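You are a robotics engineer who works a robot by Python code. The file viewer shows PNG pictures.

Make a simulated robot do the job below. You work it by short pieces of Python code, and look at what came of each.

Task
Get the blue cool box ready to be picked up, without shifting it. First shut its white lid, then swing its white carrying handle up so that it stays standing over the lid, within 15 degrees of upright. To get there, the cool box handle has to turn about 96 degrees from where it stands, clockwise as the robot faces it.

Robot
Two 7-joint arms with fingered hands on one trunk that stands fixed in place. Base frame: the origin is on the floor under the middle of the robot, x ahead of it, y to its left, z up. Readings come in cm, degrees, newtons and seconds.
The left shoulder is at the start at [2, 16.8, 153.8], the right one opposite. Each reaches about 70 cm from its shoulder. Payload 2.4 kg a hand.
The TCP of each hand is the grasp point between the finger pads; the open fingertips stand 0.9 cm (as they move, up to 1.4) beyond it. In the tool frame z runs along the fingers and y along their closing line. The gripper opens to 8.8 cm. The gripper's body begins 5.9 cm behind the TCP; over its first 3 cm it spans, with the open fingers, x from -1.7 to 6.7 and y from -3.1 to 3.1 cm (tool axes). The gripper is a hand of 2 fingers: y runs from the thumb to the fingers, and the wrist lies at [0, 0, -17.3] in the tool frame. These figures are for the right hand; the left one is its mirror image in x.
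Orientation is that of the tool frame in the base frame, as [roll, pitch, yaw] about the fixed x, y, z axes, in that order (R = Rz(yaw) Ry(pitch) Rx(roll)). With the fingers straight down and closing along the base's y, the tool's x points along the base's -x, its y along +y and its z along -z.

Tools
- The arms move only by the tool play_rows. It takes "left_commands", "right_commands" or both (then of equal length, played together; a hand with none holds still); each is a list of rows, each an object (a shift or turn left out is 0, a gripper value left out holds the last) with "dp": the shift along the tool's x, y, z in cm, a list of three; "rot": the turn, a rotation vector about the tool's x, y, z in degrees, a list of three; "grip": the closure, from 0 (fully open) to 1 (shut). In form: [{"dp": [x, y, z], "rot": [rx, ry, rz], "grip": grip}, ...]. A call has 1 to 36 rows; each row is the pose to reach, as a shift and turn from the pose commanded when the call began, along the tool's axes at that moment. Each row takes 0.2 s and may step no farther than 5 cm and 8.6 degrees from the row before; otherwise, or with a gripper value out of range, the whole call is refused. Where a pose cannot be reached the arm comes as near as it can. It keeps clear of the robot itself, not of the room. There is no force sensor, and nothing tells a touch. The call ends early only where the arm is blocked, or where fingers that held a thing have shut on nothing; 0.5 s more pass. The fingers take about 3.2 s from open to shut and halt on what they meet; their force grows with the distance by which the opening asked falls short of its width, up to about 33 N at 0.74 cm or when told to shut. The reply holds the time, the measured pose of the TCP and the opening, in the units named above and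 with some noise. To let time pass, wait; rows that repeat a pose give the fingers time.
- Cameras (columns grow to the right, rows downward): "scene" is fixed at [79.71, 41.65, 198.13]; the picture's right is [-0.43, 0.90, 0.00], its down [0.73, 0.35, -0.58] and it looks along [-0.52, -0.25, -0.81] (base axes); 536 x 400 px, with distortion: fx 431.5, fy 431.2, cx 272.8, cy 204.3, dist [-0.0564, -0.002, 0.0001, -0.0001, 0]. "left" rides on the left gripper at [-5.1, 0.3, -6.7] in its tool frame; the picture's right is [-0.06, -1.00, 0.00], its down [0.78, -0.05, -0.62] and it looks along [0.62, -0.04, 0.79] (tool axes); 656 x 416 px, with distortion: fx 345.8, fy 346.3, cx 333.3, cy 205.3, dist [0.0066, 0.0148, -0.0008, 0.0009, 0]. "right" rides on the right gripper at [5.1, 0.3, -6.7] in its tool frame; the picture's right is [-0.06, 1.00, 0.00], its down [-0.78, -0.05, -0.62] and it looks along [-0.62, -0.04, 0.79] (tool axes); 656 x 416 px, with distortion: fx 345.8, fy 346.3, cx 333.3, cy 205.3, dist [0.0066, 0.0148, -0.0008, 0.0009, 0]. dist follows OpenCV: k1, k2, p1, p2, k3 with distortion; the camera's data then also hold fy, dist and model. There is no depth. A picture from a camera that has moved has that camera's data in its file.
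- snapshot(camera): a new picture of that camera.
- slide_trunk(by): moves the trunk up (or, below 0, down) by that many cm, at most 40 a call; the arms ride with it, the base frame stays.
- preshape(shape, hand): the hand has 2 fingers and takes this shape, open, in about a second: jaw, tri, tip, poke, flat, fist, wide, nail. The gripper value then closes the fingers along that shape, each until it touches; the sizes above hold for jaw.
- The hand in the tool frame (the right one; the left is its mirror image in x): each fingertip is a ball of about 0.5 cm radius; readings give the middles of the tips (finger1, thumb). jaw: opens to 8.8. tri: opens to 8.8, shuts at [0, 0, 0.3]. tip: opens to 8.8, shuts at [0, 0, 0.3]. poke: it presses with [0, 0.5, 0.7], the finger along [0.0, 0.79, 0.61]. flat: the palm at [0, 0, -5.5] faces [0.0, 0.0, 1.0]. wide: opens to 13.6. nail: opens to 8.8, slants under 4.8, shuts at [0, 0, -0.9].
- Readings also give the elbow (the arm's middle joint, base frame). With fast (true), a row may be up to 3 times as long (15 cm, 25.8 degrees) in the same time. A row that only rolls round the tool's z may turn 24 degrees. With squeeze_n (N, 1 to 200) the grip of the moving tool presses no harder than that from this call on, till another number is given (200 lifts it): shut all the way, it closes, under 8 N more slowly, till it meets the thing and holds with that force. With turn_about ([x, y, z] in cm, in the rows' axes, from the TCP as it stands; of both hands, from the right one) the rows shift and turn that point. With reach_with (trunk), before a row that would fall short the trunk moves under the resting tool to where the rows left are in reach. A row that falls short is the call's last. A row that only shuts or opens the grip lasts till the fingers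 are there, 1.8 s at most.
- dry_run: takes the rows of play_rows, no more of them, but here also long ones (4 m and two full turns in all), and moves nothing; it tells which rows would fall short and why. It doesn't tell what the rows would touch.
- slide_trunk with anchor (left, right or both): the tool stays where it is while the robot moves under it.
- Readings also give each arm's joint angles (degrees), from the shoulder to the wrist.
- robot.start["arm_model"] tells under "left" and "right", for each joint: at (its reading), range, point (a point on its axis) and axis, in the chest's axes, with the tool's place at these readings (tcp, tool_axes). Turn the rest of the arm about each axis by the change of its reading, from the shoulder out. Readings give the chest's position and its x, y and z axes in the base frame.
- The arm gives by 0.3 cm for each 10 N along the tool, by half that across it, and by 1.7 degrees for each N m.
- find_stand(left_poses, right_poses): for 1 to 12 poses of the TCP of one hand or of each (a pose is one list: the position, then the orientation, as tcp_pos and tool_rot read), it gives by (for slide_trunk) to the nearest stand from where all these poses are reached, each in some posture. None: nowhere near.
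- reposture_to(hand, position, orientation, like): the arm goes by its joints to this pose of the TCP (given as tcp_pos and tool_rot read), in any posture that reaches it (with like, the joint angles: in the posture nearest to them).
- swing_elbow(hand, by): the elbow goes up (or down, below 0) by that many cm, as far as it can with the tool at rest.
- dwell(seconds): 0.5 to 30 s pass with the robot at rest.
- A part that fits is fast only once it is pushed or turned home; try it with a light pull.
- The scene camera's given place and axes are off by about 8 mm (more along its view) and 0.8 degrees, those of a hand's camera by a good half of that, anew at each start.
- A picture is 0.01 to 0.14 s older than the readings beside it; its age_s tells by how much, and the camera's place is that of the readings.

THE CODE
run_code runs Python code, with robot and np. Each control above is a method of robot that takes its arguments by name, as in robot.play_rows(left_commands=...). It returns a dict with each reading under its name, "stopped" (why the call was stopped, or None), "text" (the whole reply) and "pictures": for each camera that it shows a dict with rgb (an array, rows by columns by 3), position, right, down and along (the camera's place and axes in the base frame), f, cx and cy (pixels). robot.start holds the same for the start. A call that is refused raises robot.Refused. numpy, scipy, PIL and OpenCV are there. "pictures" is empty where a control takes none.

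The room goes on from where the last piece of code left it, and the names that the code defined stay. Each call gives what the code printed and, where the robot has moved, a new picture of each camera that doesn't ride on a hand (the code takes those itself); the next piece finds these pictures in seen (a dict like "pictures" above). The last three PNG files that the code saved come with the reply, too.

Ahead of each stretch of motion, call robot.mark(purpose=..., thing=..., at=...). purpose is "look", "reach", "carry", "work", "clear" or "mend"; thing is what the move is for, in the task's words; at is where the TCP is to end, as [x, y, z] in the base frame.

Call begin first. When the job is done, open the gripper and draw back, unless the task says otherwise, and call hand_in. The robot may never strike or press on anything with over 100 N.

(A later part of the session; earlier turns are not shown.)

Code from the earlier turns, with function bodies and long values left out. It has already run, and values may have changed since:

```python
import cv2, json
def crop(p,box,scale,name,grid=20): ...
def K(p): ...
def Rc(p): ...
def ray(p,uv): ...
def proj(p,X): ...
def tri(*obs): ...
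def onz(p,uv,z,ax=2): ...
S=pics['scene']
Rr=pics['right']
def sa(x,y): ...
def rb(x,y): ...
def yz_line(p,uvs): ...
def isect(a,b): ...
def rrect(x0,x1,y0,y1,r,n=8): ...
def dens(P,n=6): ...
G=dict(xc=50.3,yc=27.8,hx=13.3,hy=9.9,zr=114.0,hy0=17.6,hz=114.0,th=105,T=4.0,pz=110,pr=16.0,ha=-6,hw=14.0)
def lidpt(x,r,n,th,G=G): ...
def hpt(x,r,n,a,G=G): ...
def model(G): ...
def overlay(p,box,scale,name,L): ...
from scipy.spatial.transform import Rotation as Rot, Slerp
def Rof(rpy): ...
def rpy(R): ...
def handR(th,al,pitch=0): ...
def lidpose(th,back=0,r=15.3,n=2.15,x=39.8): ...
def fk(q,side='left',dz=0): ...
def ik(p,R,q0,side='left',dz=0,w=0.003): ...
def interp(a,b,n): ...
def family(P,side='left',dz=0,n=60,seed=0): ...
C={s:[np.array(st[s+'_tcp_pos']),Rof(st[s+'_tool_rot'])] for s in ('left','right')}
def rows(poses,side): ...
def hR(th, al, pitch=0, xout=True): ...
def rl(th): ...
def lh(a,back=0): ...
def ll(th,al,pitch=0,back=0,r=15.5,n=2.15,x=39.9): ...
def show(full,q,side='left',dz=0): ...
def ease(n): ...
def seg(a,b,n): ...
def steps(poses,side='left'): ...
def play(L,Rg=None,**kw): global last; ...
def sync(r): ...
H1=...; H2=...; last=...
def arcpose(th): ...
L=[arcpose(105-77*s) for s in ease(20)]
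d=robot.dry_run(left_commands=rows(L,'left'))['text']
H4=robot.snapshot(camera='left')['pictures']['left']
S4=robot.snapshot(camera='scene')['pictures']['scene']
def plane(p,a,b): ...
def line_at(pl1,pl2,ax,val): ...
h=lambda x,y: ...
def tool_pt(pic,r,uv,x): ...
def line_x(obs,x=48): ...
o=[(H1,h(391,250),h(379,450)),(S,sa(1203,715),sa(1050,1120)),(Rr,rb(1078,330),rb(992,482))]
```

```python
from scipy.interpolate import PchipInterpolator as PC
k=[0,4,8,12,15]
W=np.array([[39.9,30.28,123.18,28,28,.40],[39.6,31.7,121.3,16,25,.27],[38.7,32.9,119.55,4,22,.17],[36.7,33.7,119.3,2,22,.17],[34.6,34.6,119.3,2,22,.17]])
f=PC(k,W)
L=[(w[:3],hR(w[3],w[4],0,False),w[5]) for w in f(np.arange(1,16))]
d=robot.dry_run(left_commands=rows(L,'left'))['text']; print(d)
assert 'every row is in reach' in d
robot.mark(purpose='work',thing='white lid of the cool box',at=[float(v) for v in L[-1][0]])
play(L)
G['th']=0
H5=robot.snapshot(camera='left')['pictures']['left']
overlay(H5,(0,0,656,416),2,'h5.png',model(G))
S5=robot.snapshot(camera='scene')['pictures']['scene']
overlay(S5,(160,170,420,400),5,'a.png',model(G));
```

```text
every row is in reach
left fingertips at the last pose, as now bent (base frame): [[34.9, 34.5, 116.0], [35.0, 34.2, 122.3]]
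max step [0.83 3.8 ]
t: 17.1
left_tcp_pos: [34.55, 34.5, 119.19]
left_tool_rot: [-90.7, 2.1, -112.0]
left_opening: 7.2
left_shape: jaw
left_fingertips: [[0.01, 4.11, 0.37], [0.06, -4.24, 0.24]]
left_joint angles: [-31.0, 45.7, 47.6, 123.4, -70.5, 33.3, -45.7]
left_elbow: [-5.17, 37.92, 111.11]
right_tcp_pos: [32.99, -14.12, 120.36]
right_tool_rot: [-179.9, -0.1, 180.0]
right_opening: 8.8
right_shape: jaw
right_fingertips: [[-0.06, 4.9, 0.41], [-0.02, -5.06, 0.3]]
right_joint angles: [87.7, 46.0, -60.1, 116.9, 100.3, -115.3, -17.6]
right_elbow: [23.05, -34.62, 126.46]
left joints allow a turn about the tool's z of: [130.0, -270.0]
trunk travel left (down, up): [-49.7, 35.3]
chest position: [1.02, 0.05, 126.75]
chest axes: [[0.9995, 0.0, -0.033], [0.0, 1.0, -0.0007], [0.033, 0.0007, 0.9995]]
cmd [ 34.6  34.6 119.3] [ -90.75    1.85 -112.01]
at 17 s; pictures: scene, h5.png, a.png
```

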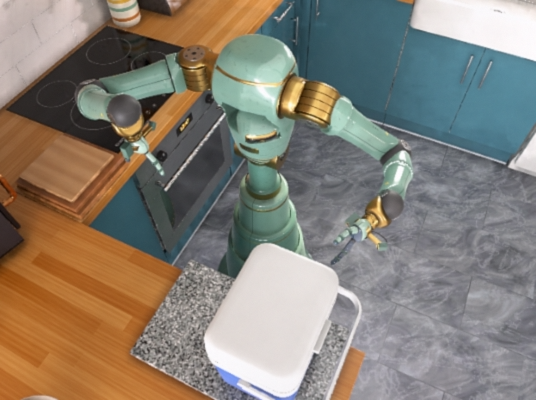

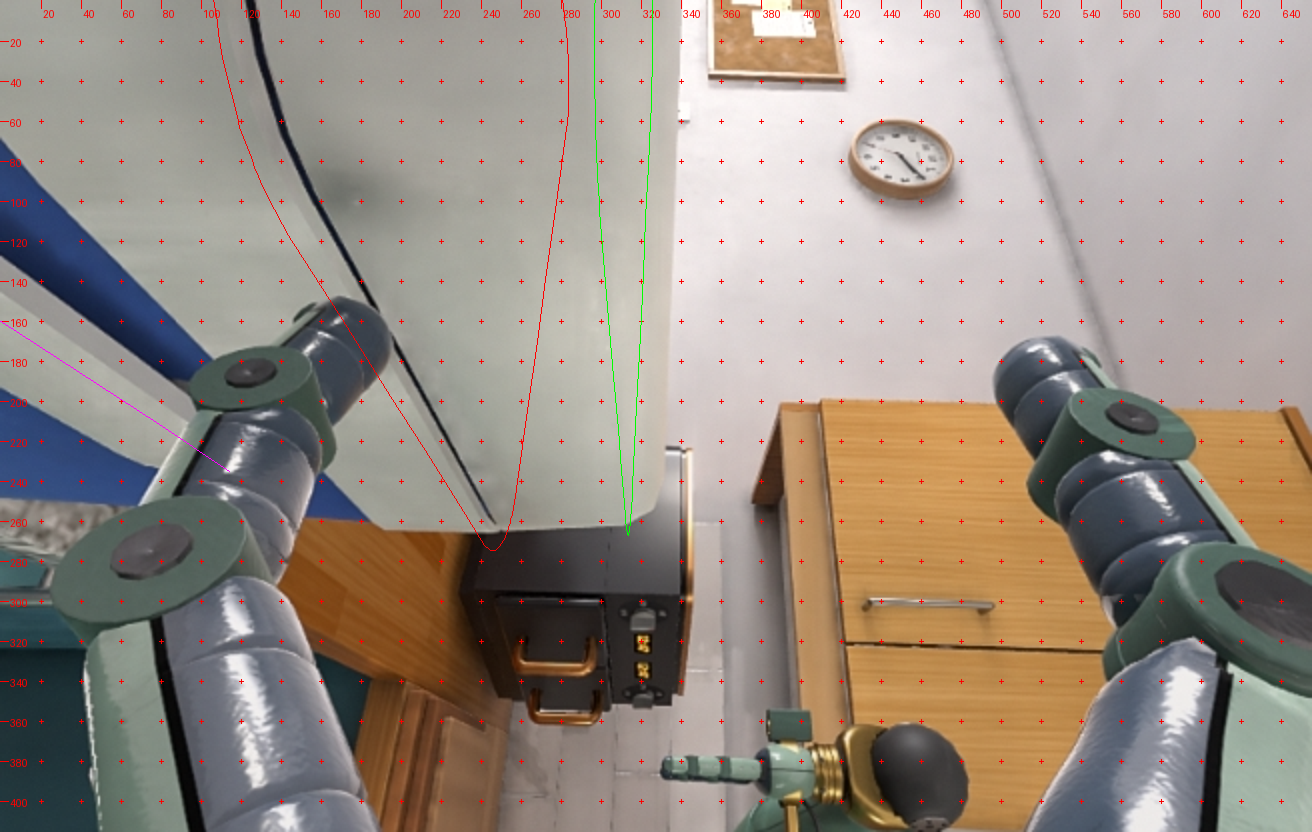

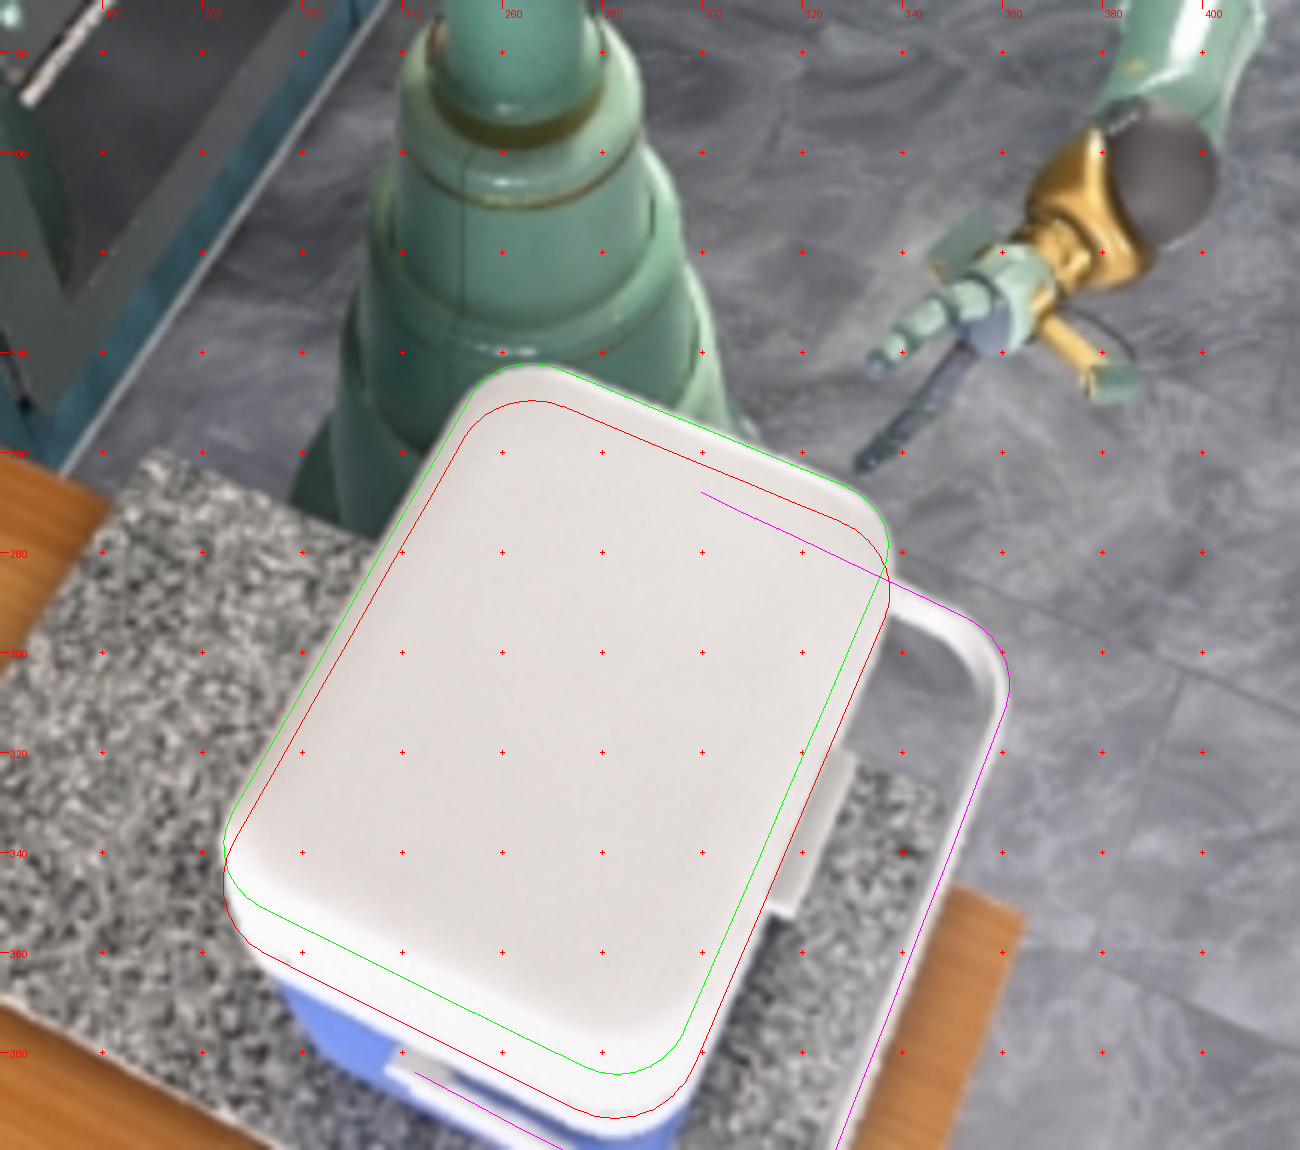

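```python
g=H5['rgb'].astype(float).mean(2)
for v in (40,80,120,140,190,220,245):
    u0={40:131,80:147,120:170,140:181,190:208,220:225,245:238}[v]
    row=g[v,u0-12:u0+13];bg=np.median(row);w=np.clip((bg-row)/(bg-20),0,1);w=w[w>.15].sum()
    P=onz(H5,(u0,v),114.3); print(v,'seam px',round(w,1),'mm',round(10*w*((P-H5['position'])@H5['along'])/346,2),P)
def hp(a,back=0,x=42,r=15.9,n=0,al=33):
    R=hR(a,al,0,False); return hpt(x,r,n,a)-back*R[:,2],R
pre=hp(-6,7)
a=C['left'];ctrl=np.array([32.5,45,117.]);sl=Slerp([0,1],Rot.from_matrix([a[1],pre[1]]))
L=[((1-s)**2*a[0]+2*s*(1-s)*ctrl+s*s*pre[0],sl(min(s,1)).as_matrix(),0.17+0.25*s) for s in ease(9)]
d=robot.dry_run(left_commands=rows(L+[hp(t) for t in (-6,20,45,70,90)],'left'))['text']; print(d)
assert 'every row is in reach' in d
robot.mark(purpose='reach',thing='white carrying handle of the cool box',at=[float(v) for v in pre[0]])
play(L)
H6=robot.snapshot(camera='left')['pictures']['left']
overlay(H6,(0,0,656,416),2,'h6.png',model(G))
```

```text
40 seam px 4.1 mm 1.02 [ 37.78  36.15 114.3 ]
80 seam px 3.7 mm 1.0 [ 37.55  35.15 114.3 ]
120 seam px 3.1 mm 0.96 [ 37.59  33.62 114.3 ]
140 seam px 3.1 mm 1.01 [ 37.59  32.7  114.3 ]
190 seam px 2.4 mm 0.97 [ 37.57  29.67 114.3 ]
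220 seam px 2.0 mm 0.94 [ 37.61  26.95 114.3 ]
245 seam px 1.7 mm 0.94 [ 37.56  24.09 114.3 ]
every row is in reach
left fingertips at the last pose, as now bent (base frame): [[42.3, 31.8, 125.6], [42.2, 23.5, 125.6]]
max step [2.45 1.94]
t: 19.4
left_tcp_pos: [36.14, 47.46, 107.76]
left_tool_rot: [-86.3, -4.9, -123.2]
left_opening: 5.2
left_shape: jaw
left_fingertips: [[0.02, 3.06, 0.4], [0.02, -3.12, 0.24]]
left_joint angles: [1.6, 47.7, 33.1, 57.4, -47.5, 78.1, -87.4]
left_elbow: [5.15, 37.94, 109.64]
right_tcp_pos: [32.99, -14.09, 120.37]
right_tool_rot: [-179.9, -0.1, 180.0]
right_opening: 8.8
right_shape: jaw
right_fingertips: [[-0.06, 4.9, 0.41], [-0.02, -5.06, 0.3]]
right_joint angles: [87.7, 46.1, -60.0, 117.1, 100.3, -115.3, -17.5]
right_elbow: [23.05, -34.62, 126.46]
left joints allow a turn about the tool's z of: [90.0, -290.0]
trunk travel left (down, up): [-49.7, 35.3]
chest position: [1.07, 0.03, 126.65]
chest axes: [[0.9994, 0.0, -0.0335], [0.0, 1.0, -0.001], [0.0335, 0.001, 0.9994]]
cmd [ 36.13  47.4  107.94] [ -86.72   -5.03 -123.14]
at 19 s; pictures: scene, h6.png
```

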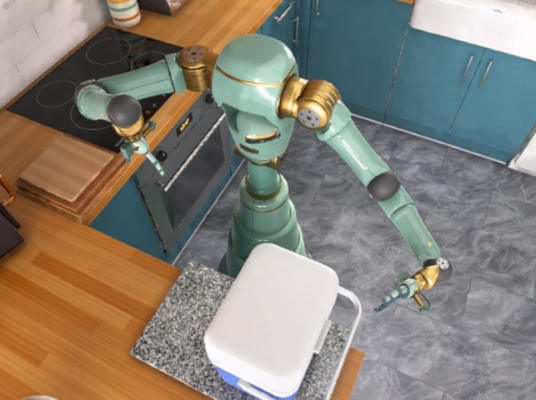

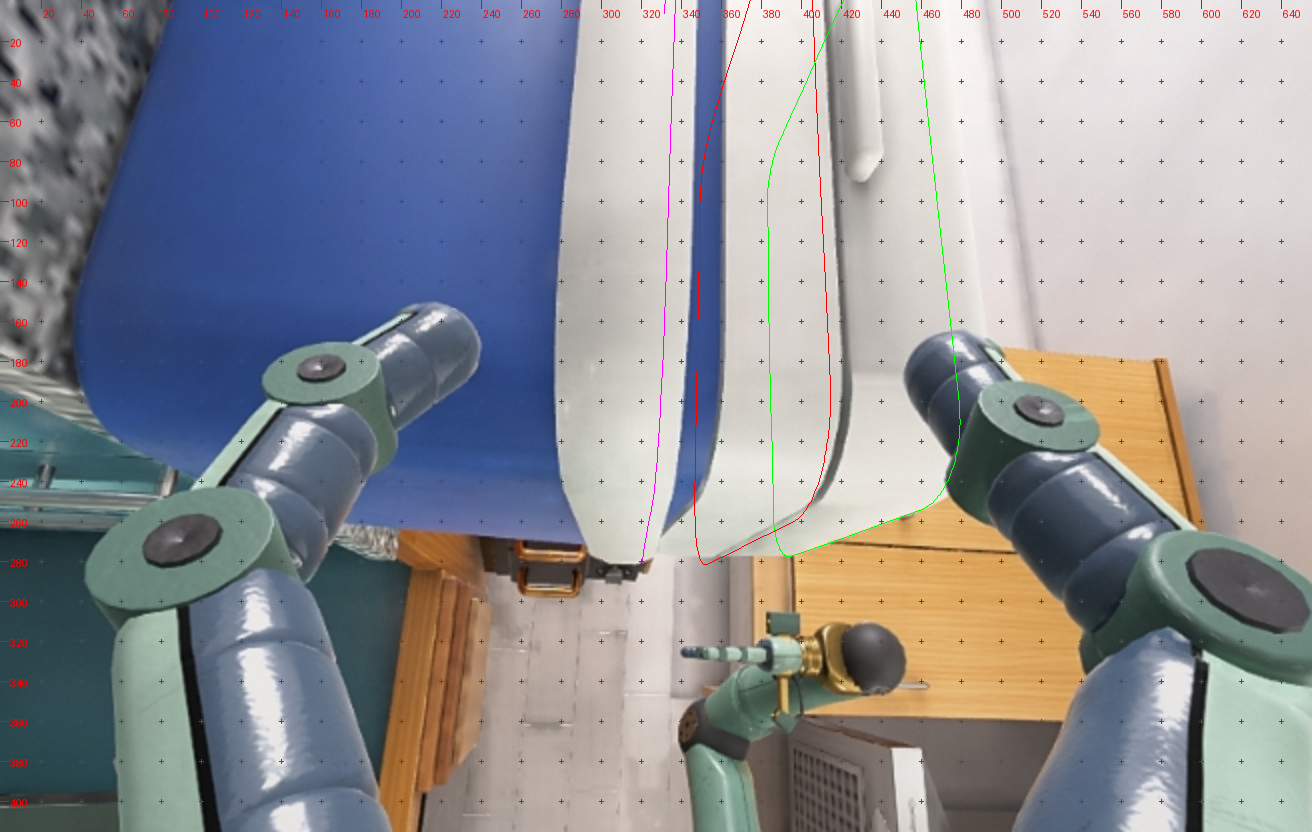

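```python
for xy in [(575,60),(562,240),(556,340),(695,60),(692,240),(687,340)]:
    print(xy,onz(H6,h(*xy),44.1,1))
print('seam',onz(H6,h(838,200),37.6,1),'collar low',onz(H6,h(725,200),37.8,1))
# near arm seen in H5 on its outer face
for x in (35.8,36.1,36.4):
    print(x,[onz(H5,h(*xy),x,0)[1:] for xy in [(0,293),(170,412),(0,390),(130,462)]])
for z in (109.5,110.5):
    print('pivot H2',z,[onz(H2,h(*xy),z) for xy in [(362,462),(418,455),(390,469),(320,465),(320,453)]])
    print('arm H1',[onz(H1,h(*xy),z) for xy in [(450,497),(450,489),(562,488)]])
print('bar top inner/outer from scene',onz(S,sa(1160,775),108.5),onz(S,sa(1180,782),108.5))
crop(H2,(140,190,300,260),8,'a.png');crop(H6,(260,220,360,300),10,'b.png');
```

```text
(575, 60) [ 44.2   44.1  106.28]
(562, 240) [ 40.07  44.1  106.34]
(556, 340) [ 38.09  44.1  106.39]
(695, 60) [ 44.66  44.1  108.72]
(692, 240) [ 40.38  44.1  108.74]
(687, 340) [ 38.32  44.1  108.69]
seam [ 46.66  37.6  114.59] collar low [ 46.    37.8  110.88]
35.8 [array([ 34.36, 110.73]), array([ 31.3 , 111.01]), array([ 31.87, 108.74]), array([ 29.25, 109.03])]
36.1 [array([ 33.97, 110.28]), array([ 30.75, 110.57]), array([ 31.35, 108.18]), array([ 28.59, 108.49])]
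36.4 [array([ 33.58, 109.82]), array([ 30.2 , 110.13]), array([ 30.83, 107.62]), array([ 27.93, 107.94])]
pivot H2 109.5 [array([ 36.34,  29.  , 109.5 ]), array([ 36.61,  26.11, 109.5 ]), array([ 35.96,  27.52, 109.5 ]), array([ 36.24,  31.2 , 109.5 ]), array([ 36.84,  31.24, 109.5 ])]
arm H1 [array([ 35.84,  36.21, 109.5 ]), array([ 36.55,  36.24, 109.5 ]), array([ 36.44,  26.04, 109.5 ])]
pivot H2 110.5 [array([ 36.23,  28.4 , 110.5 ]), array([ 36.5 ,  25.61, 110.5 ]), array([ 35.86,  26.97, 110.5 ]), array([ 36.13,  30.54, 110.5 ]), array([ 36.71,  30.58, 110.5 ])]
arm H1 [array([ 35.79,  35.76, 110.5 ]), array([ 36.48,  35.79, 110.5 ]), array([ 36.38,  25.77, 110.5 ])]
bar top inner/outer from scene [ 44.26  43.32 108.5 ] [ 44.19  44.19 108.5 ]
at 19 s; pictures: a.png, b.png
```

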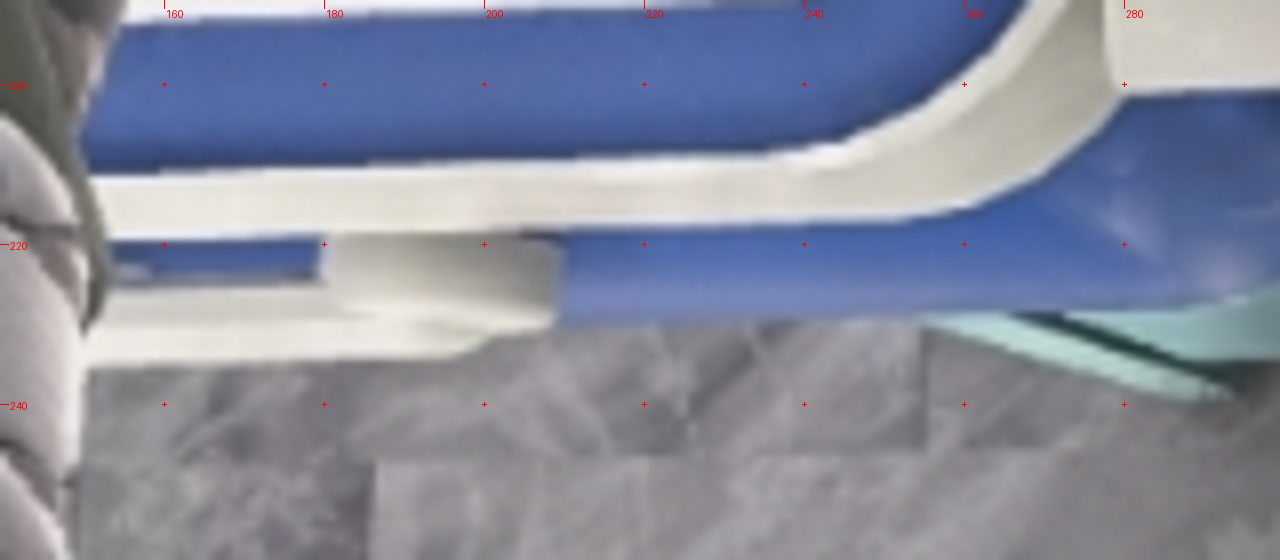

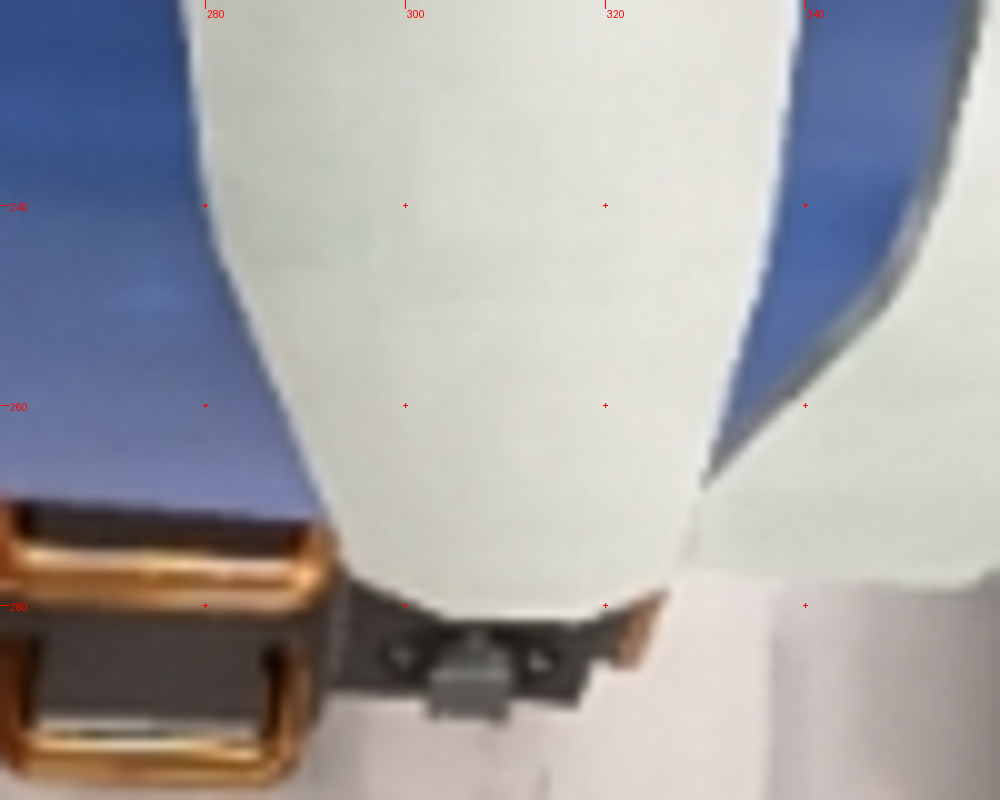

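```python
G.update(yc=27.7,pz=109.25,pr=16.15,ha=-6.2,zr=114.4,hz=114.4,T=4.4,hw=14.1)
tg=hp(-6.2,r=15.65)
L=[(p,R,g) for (p,R),g in zip(seg(C['left'],tg,8),[.44,.46,.48,.51,.54,.58,.64,.71])]
robot.mark(purpose='reach',thing='white carrying handle of the cool box',at=[float(v) for v in tg[0]])
play(L,squeeze_n=4)
H7=robot.snapshot(camera='left')['pictures']['left']
overlay(H7,(0,0,656,416),2,'h7.png',model(G))
S7=robot.snapshot(camera='scene')['pictures']['scene']
crop(S7,(280,240,440,400),6,'a.png');
```

```text
max step [1.14 0.03]
t: 21.4
left_tcp_pos: [42.08, 43.18, 107.47]
left_tool_rot: [-86.3, -4.9, -123.2]
left_opening: 2.54
left_shape: jaw
left_fingertips: [[-0.06, 1.83, 0.28], [0.0, -1.83, 0.35]]
left_joint angles: [10.5, 43.9, 23.7, 60.4, -51.7, 69.3, -86.1]
left_elbow: [8.13, 36.26, 108.29]
right_tcp_pos: [33.0, -14.12, 120.37]
right_tool_rot: [-179.9, -0.1, 180.0]
right_opening: 8.8
right_shape: jaw
right_fingertips: [[-0.06, 4.9, 0.41], [-0.02, -5.06, 0.3]]
right_joint angles: [87.7, 46.1, -60.0, 117.1, 100.4, -115.3, -17.5]
right_elbow: [23.05, -34.62, 126.46]
left joints allow a turn about the tool's z of: [90.0, -290.0]
trunk travel left (down, up): [-49.7, 35.3]
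chest position: [1.09, 0.0, 126.65]
chest axes: [[0.9994, 0.0, -0.0336], [0.0, 1.0, -0.0007], [0.0336, 0.0007, 0.9994]]
cmd [ 42.    43.26 107.56] [ -86.61   -5.2  -123.15]
at 21 s; pictures: scene, h7.png, a.png
```

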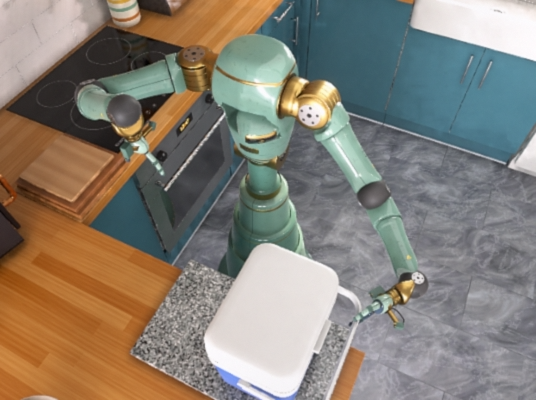

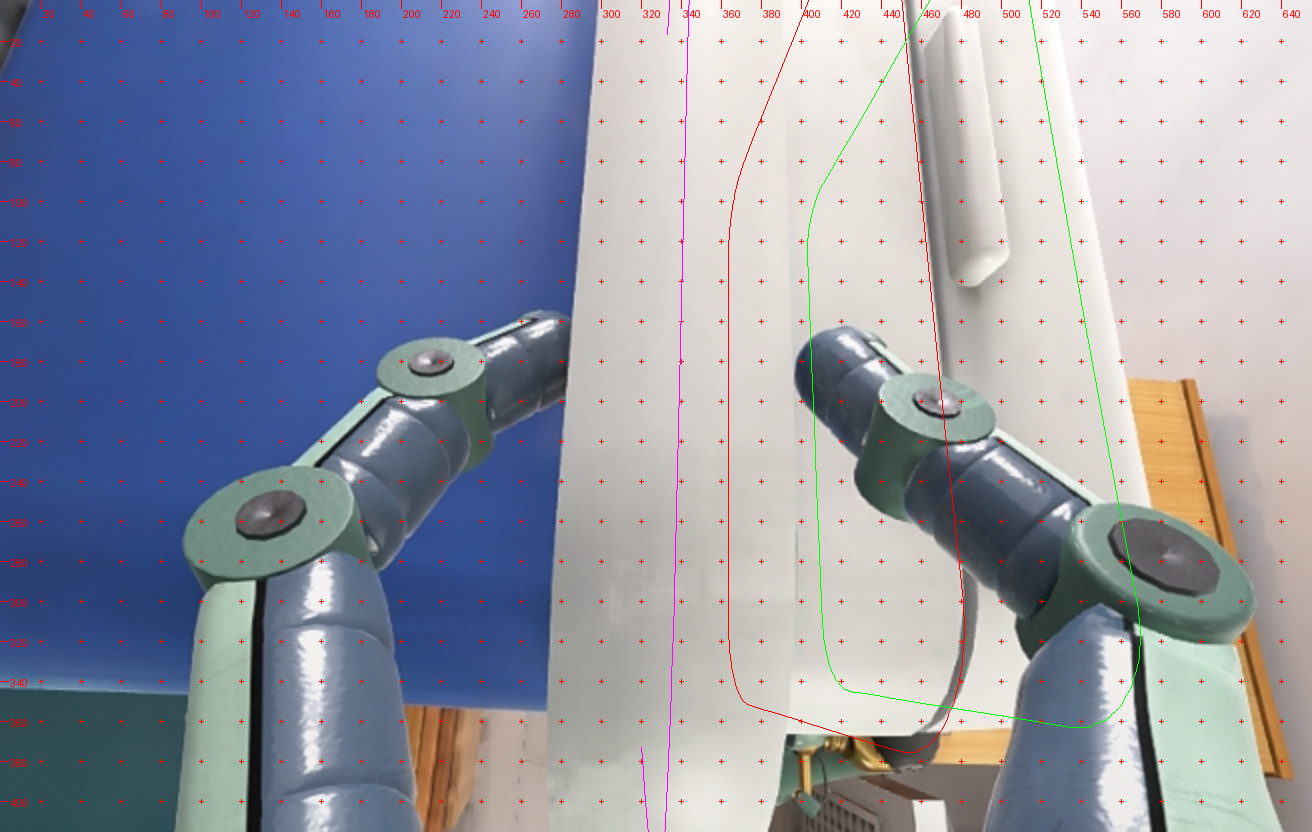

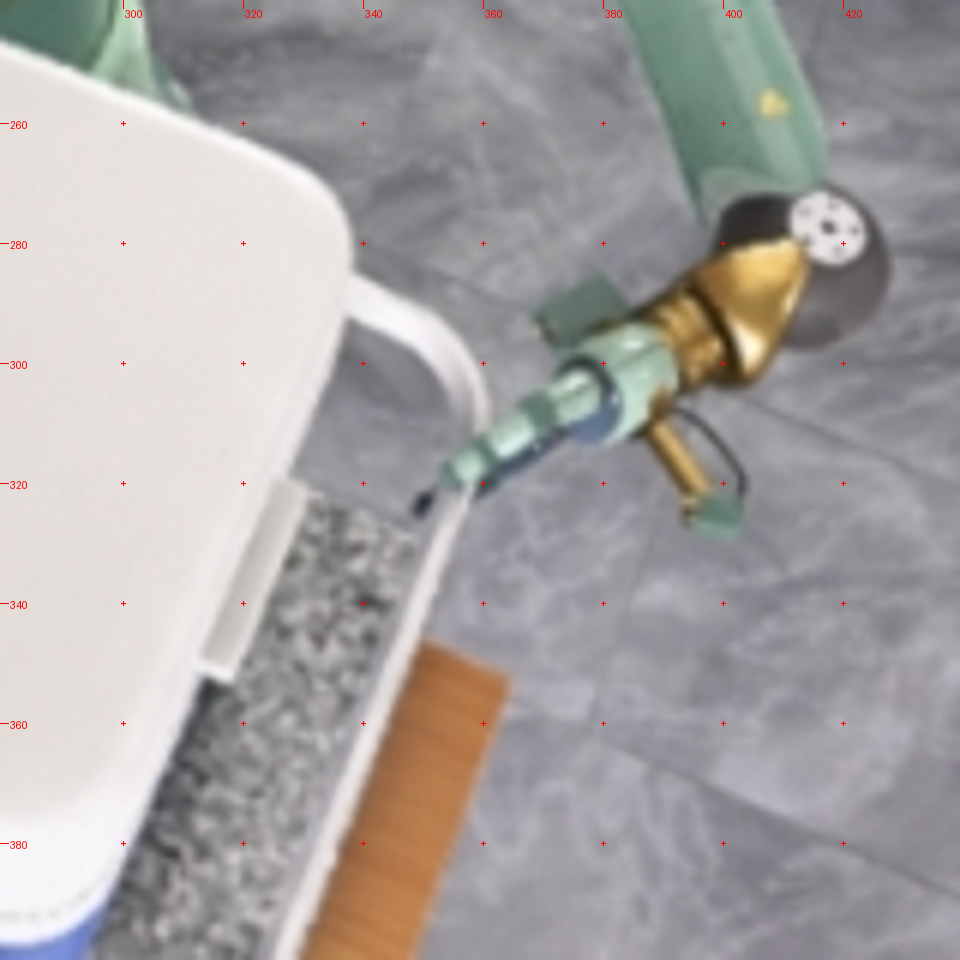

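```python
L=[hp(-6.2+96.2*s,r=15.65) for s in ease(24)]
d=robot.dry_run(left_commands=rows(L,'left'))['text']; print(d)
assert 'every row is in reach' in d
robot.mark(purpose='work',thing='white carrying handle of the cool box',at=[float(v) for v in L[-1][0]])
play(L)
G['ha']=90
H8=robot.snapshot(camera='left')['pictures']['left']
overlay(H8,(0,0,656,416),2,'h8.png',model(G))
S8=robot.snapshot(camera='scene')['pictures']['scene']
overlay(S8,(160,170,420,400),5,'a.png',model(G));
```

```text
every row is in reach
left fingertips at the last pose, as now bent (base frame): [[42.2, 29.4, 124.6], [42.2, 25.8, 124.6]]
max step [1.4  5.14]
t: 26.7
left_tcp_pos: [42.06, 27.51, 124.72]
left_tool_rot: [-179.9, 57.4, -179.8]
left_opening: 2.46
left_shape: jaw
left_fingertips: [[-0.08, 1.8, 0.34], [0.0, -1.83, 0.35]]
left_joint angles: [-12.5, 104.9, 25.0, 128.4, -120.1, 51.5, -28.5]
left_elbow: [7.29, 42.46, 134.14]
right_tcp_pos: [33.0, -14.13, 120.36]
right_tool_rot: [-179.9, -0.1, 180.0]
right_opening: 8.8
right_shape: jaw
right_fingertips: [[-0.06, 4.9, 0.41], [-0.02, -5.06, 0.3]]
right_joint angles: [87.7, 46.1, -60.0, 117.1, 100.4, -115.3, -17.4]
right_elbow: [23.05, -34.62, 126.46]
left joints allow a turn about the tool's z of: [200.0, -200.0]
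trunk travel left (down, up): [-49.7, 35.3]
chest position: [1.09, -0.02, 126.65]
chest axes: [[0.9994, 0.0, -0.0336], [0.0, 1.0, -0.0006], [0.0336, 0.0006, 0.9994]]
cmd [ 42.   27.7 124.9] [-180.   57. -180.]
at 27 s; pictures: scene, h8.png, a.png
```

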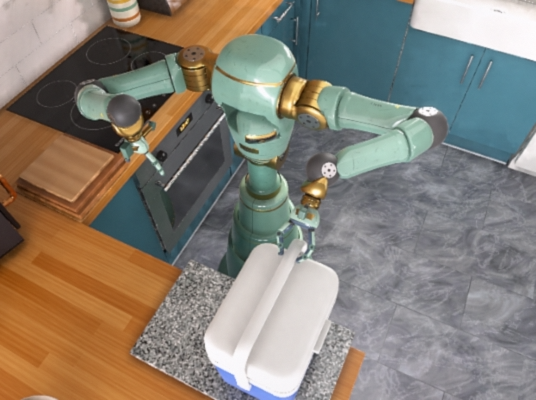

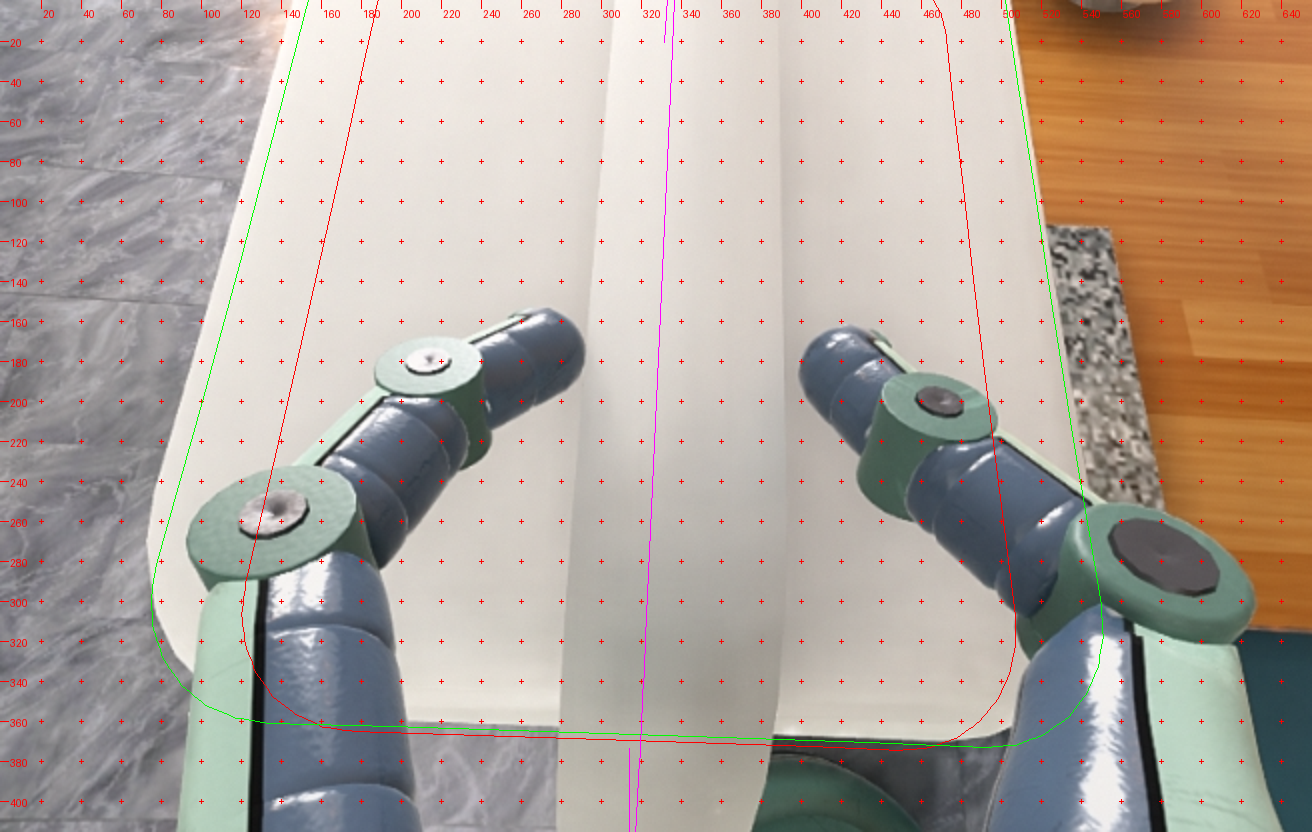

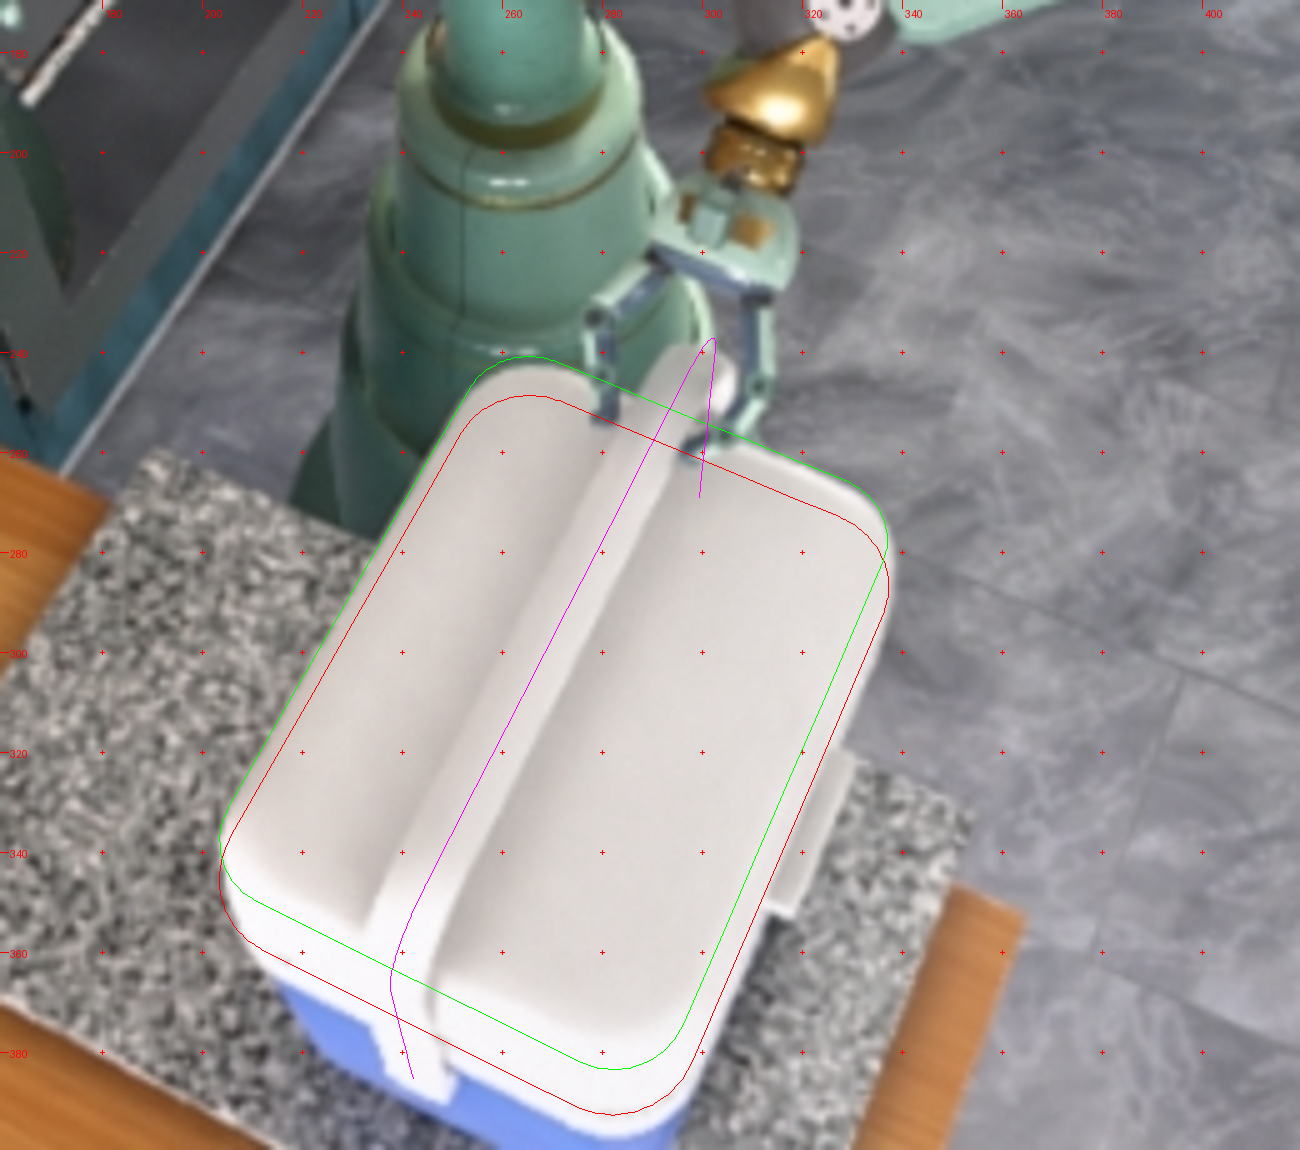

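```python
p,R=C['left']
end=(np.array([31.,33,138]),hR(90,48,0,False))
robot.mark(purpose='clear',thing='white carrying handle of the cool box',at=[float(v) for v in end[0]])
play([(p,R,0.3)])
H9=robot.snapshot(camera='left')['pictures']['left']
def edges(H):
    g=H['rgb'][385:400].astype(float).mean((0,2)); d=np.diff(cv2.GaussianBlur(g[None],(5,1),1)[0])
    return 230+np.argmax(d[230:470]),230+np.argmin(d[230:470])
e0,e1=edges(H8),edges(H9); print(e0,e1)
overlay(H9,(0,0,656,416),2,'h9.png',model(G))
if abs(e0[1]-e1[1])<8:
    ctrl=p-8*R[:,2]+[0,0,2];sl=Slerp([0,1],Rot.from_matrix([R,end[1]]))
    L=[((1-s)**2*p+2*s*(1-s)*ctrl+s*s*end[0],sl(min(s,1)).as_matrix(),max(0,0.3-0.5*s)) for s in ease(9)]
    d=robot.dry_run(left_commands=rows(L,'left'))['text']; print(d)
    assert 'every row is in reach' in d
    play(L)
    H10=robot.snapshot(camera='left')['pictures']['left']
    overlay(H10,(0,0,656,416),2,'h10.png',model(G))
    S10=robot.snapshot(camera='scene')['pictures']['scene']
    overlay(S10,(160,170,420,400),5,'a.png',model(G));
```

```text
max step [0. 0.]
t: 27.6
left_tcp_pos: [42.06, 27.51, 124.71]
left_tool_rot: [-179.9, 57.4, -179.7]
left_opening: 6.09
left_shape: jaw
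left_fingertips: [[0.01, 3.63, 0.4], [0.02, -3.58, 0.24]]
left_joint angles: [-12.5, 104.9, 25.0, 128.4, -120.1, 51.5, -28.6]
left_elbow: [7.29, 42.46, 134.14]
right_tcp_pos: [33.0, -14.13, 120.36]
right_tool_rot: [-179.9, -0.1, 180.0]
right_opening: 8.8
right_shape: jaw
right_fingertips: [[-0.06, 4.9, 0.41], [-0.02, -5.06, 0.3]]
right_joint angles: [87.7, 46.1, -60.0, 117.1, 100.4, -115.3, -17.5]
right_elbow: [23.05, -34.62, 126.46]
left joints allow a turn about the tool's z of: [200.0, -200.0]
trunk travel left (down, up): [-49.7, 35.3]
chest position: [1.09, -0.01, 126.65]
chest axes: [[0.9994, 0.0, -0.0336], [0.0, 1.0, -0.0006], [0.0336, 0.0006, 0.9994]]
cmd [ 42.   27.7 124.9] [-180.   57. -180.]
(np.int64(277), np.int64(382)) (np.int64(278), np.int64(383))
every row is in reach
left fingertips at the last pose, as now bent (base frame): [[31.2, 36.5, 137.6], [31.2, 29.3, 137.6]]
max step [2.55 2.14]
t: 29.8
left_tcp_pos: [31.04, 32.83, 137.9]
left_tool_rot: [-179.9, 42.3, 179.9]
left_opening: 8.8
left_shape: jaw
left_fingertips: [[0.02, 5.08, 0.27], [-0.02, -4.88, 0.38]]
left_joint angles: [15.2, 101.4, 36.8, 113.5, -77.8, 92.7, -60.1]
left_elbow: [3.37, 42.95, 134.23]
right_tcp_pos: [32.99, -14.12, 120.36]
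right_tool_rot: [-179.9, -0.1, 180.0]
right_opening: 8.8
right_shape: jaw
right_fingertips: [[-0.06, 4.9, 0.41], [-0.02, -5.06, 0.3]]
right_joint angles: [87.6, 46.1, -60.1, 117.1, 100.2, -115.2, -17.6]
right_elbow: [23.4, -34.71, 126.74]
left joints allow a turn about the tool's z of: [110.0, -230.0]
trunk travel left (down, up): [-49.7, 35.3]
chest position: [0.99, 0.05, 126.81]
chest axes: [[0.9995, 0.0, -0.033], [0.0, 1.0, -0.0007], [0.033, 0.0007, 0.9995]]
cmd [ 31.  33. 138.] [-180.   42. -180.]
at 30 s; pictures: scene, h9.png, h10.png, a.png
```

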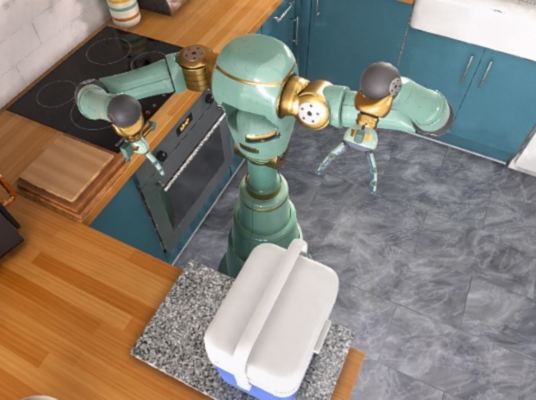

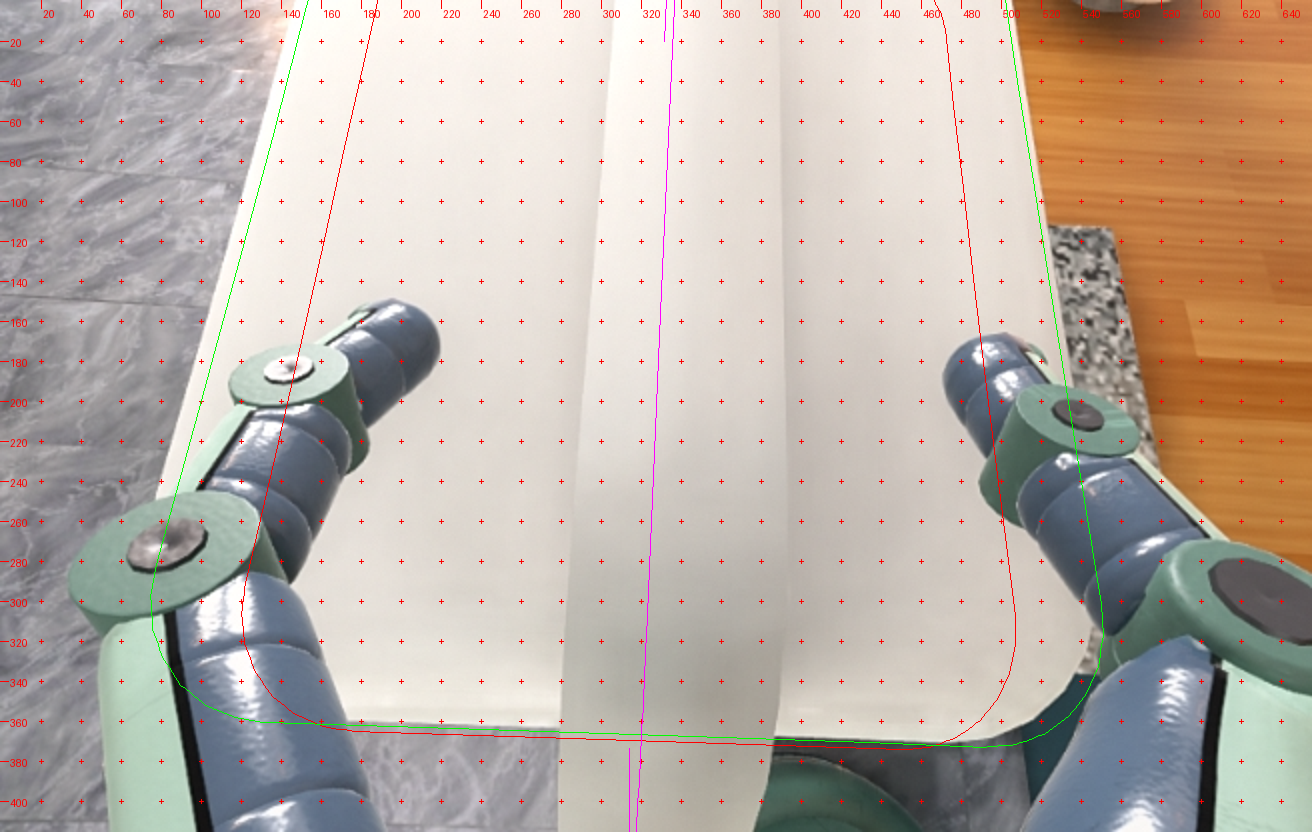

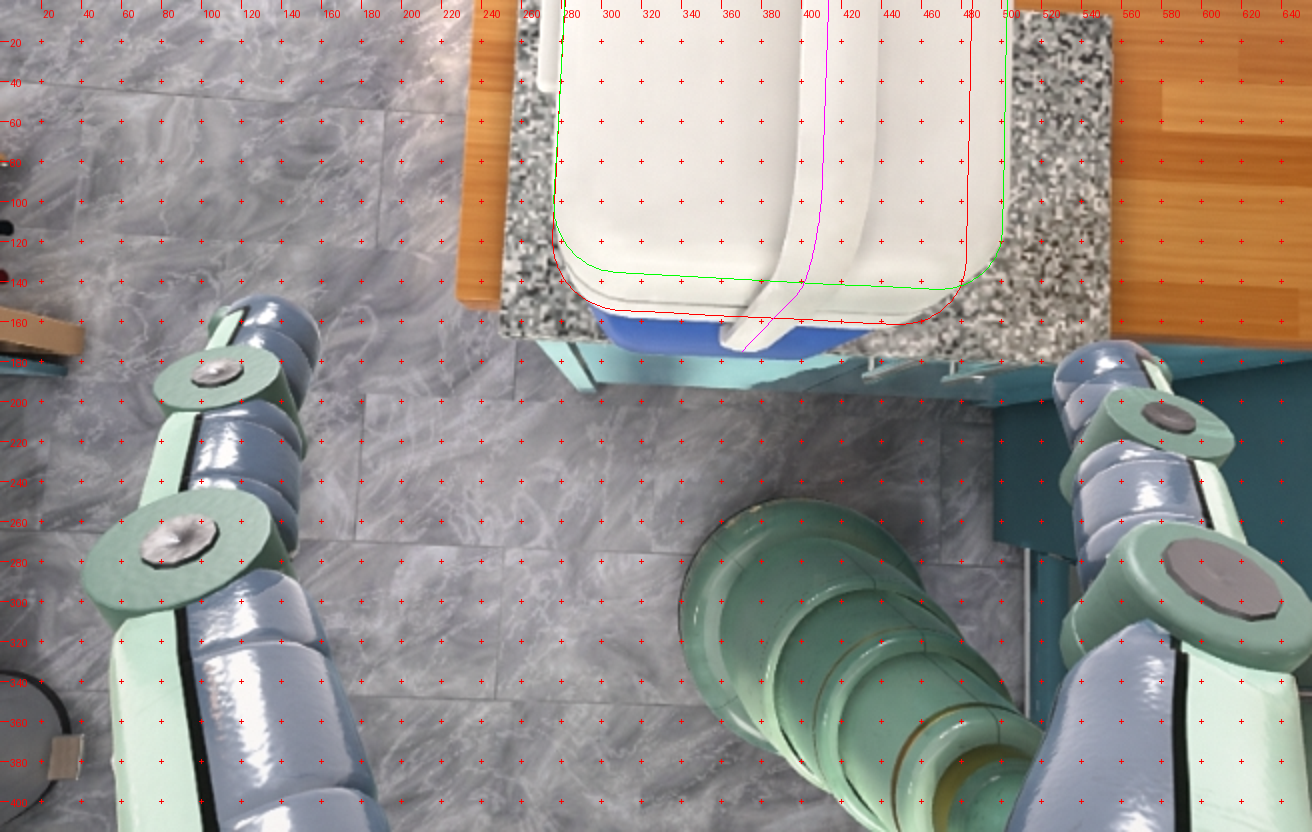

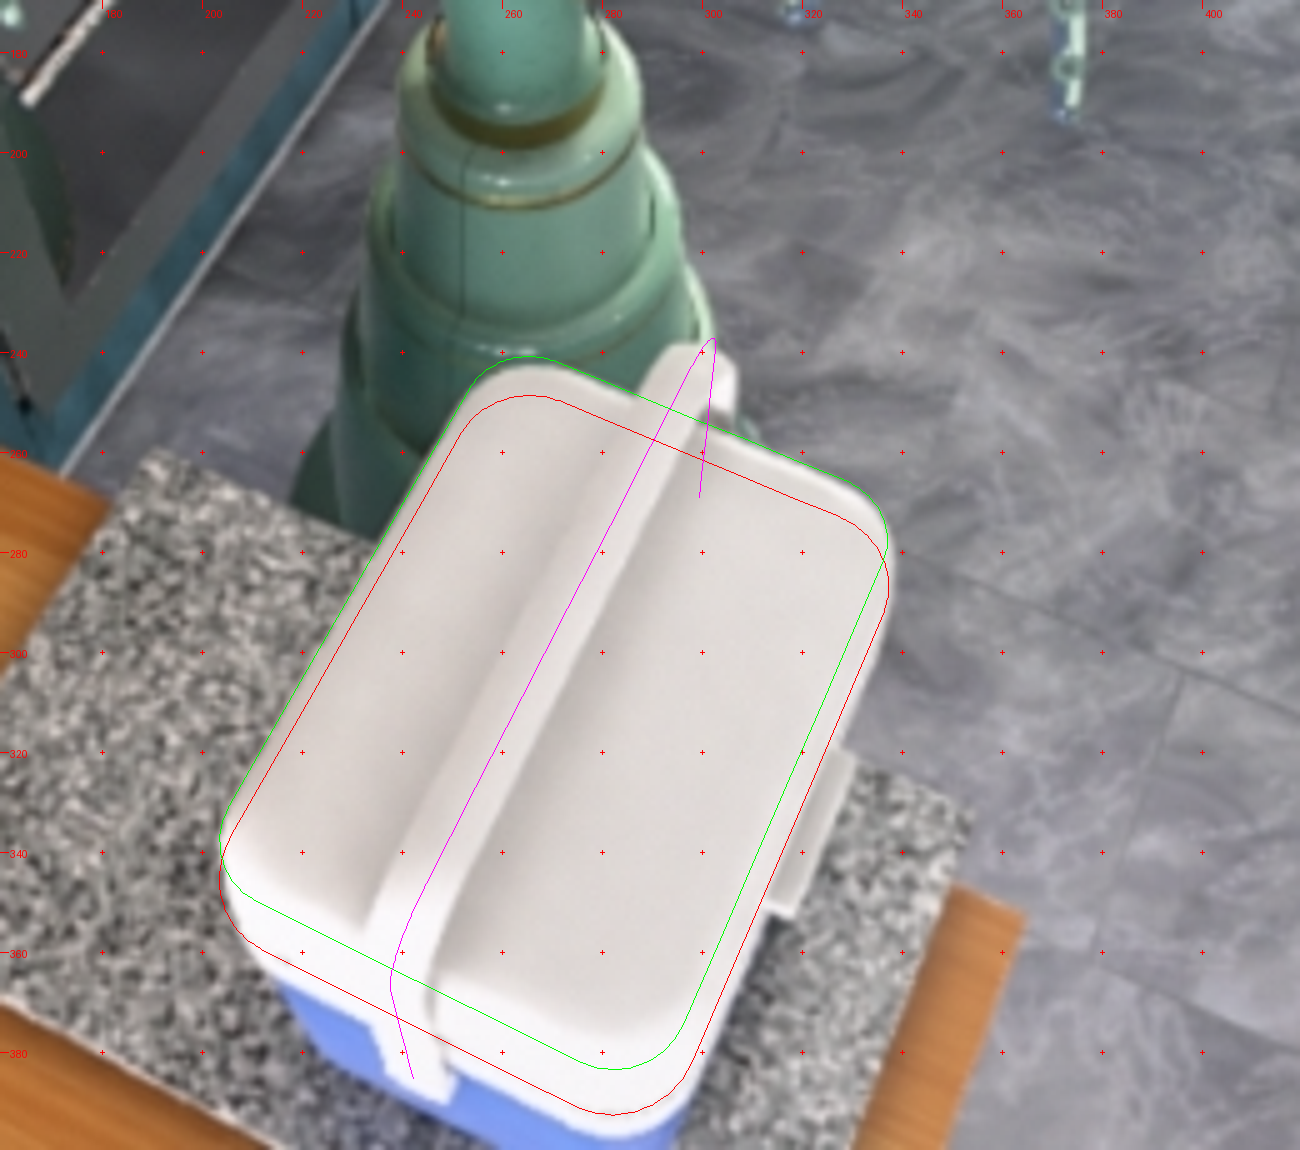

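```python
yb=np.mean([onz(H10,h(*xy),125.7)[1] for xy in [(800,100),(877,100)]]); yp=onz(H10,h(746,343),109.25)[1]
print('bar y',yb,'pivot y',yp,'tilt deg',np.degrees(np.arcsin((yb-yp)/16.4)))
Sn=robot.snapshot(camera='scene')['pictures']['scene']
def shift(A,B,box):
    f=lambda P:(P['rgb'][box[1]:box[3],box[0]:box[2],2].astype(np.float32)-P['rgb'][box[1]:box[3],box[0]:box[2],0])
    return cv2.findTransformECC(f(A),f(B),np.eye(2,3,dtype=np.float32),cv2.MOTION_TRANSLATION)[1][:,2]
print('box corner shift px (1 px = 0.2 cm)',shift(S,Sn,(208,360,234,392)))
f=lambda P:P['rgb'][232:252,284:312].mean(2).astype(np.float32)
print('handle drift px since release',cv2.findTransformECC(f(S10),f(Sn),np.eye(2,3,dtype=np.float32),cv2.MOTION_TRANSLATION)[1][:,2])
```

```text
bar y 27.353196509998483 pivot y 27.504087937420433 tilt deg -0.527168532772655
box corner shift px (1 px = 0.2 cm) [-0.91 -0.55]
handle drift px since release [0. 0.]
at 30 s; pictures: none, as the robot has not moved
```

Request:
hand_in()

```text
Handed in.
```

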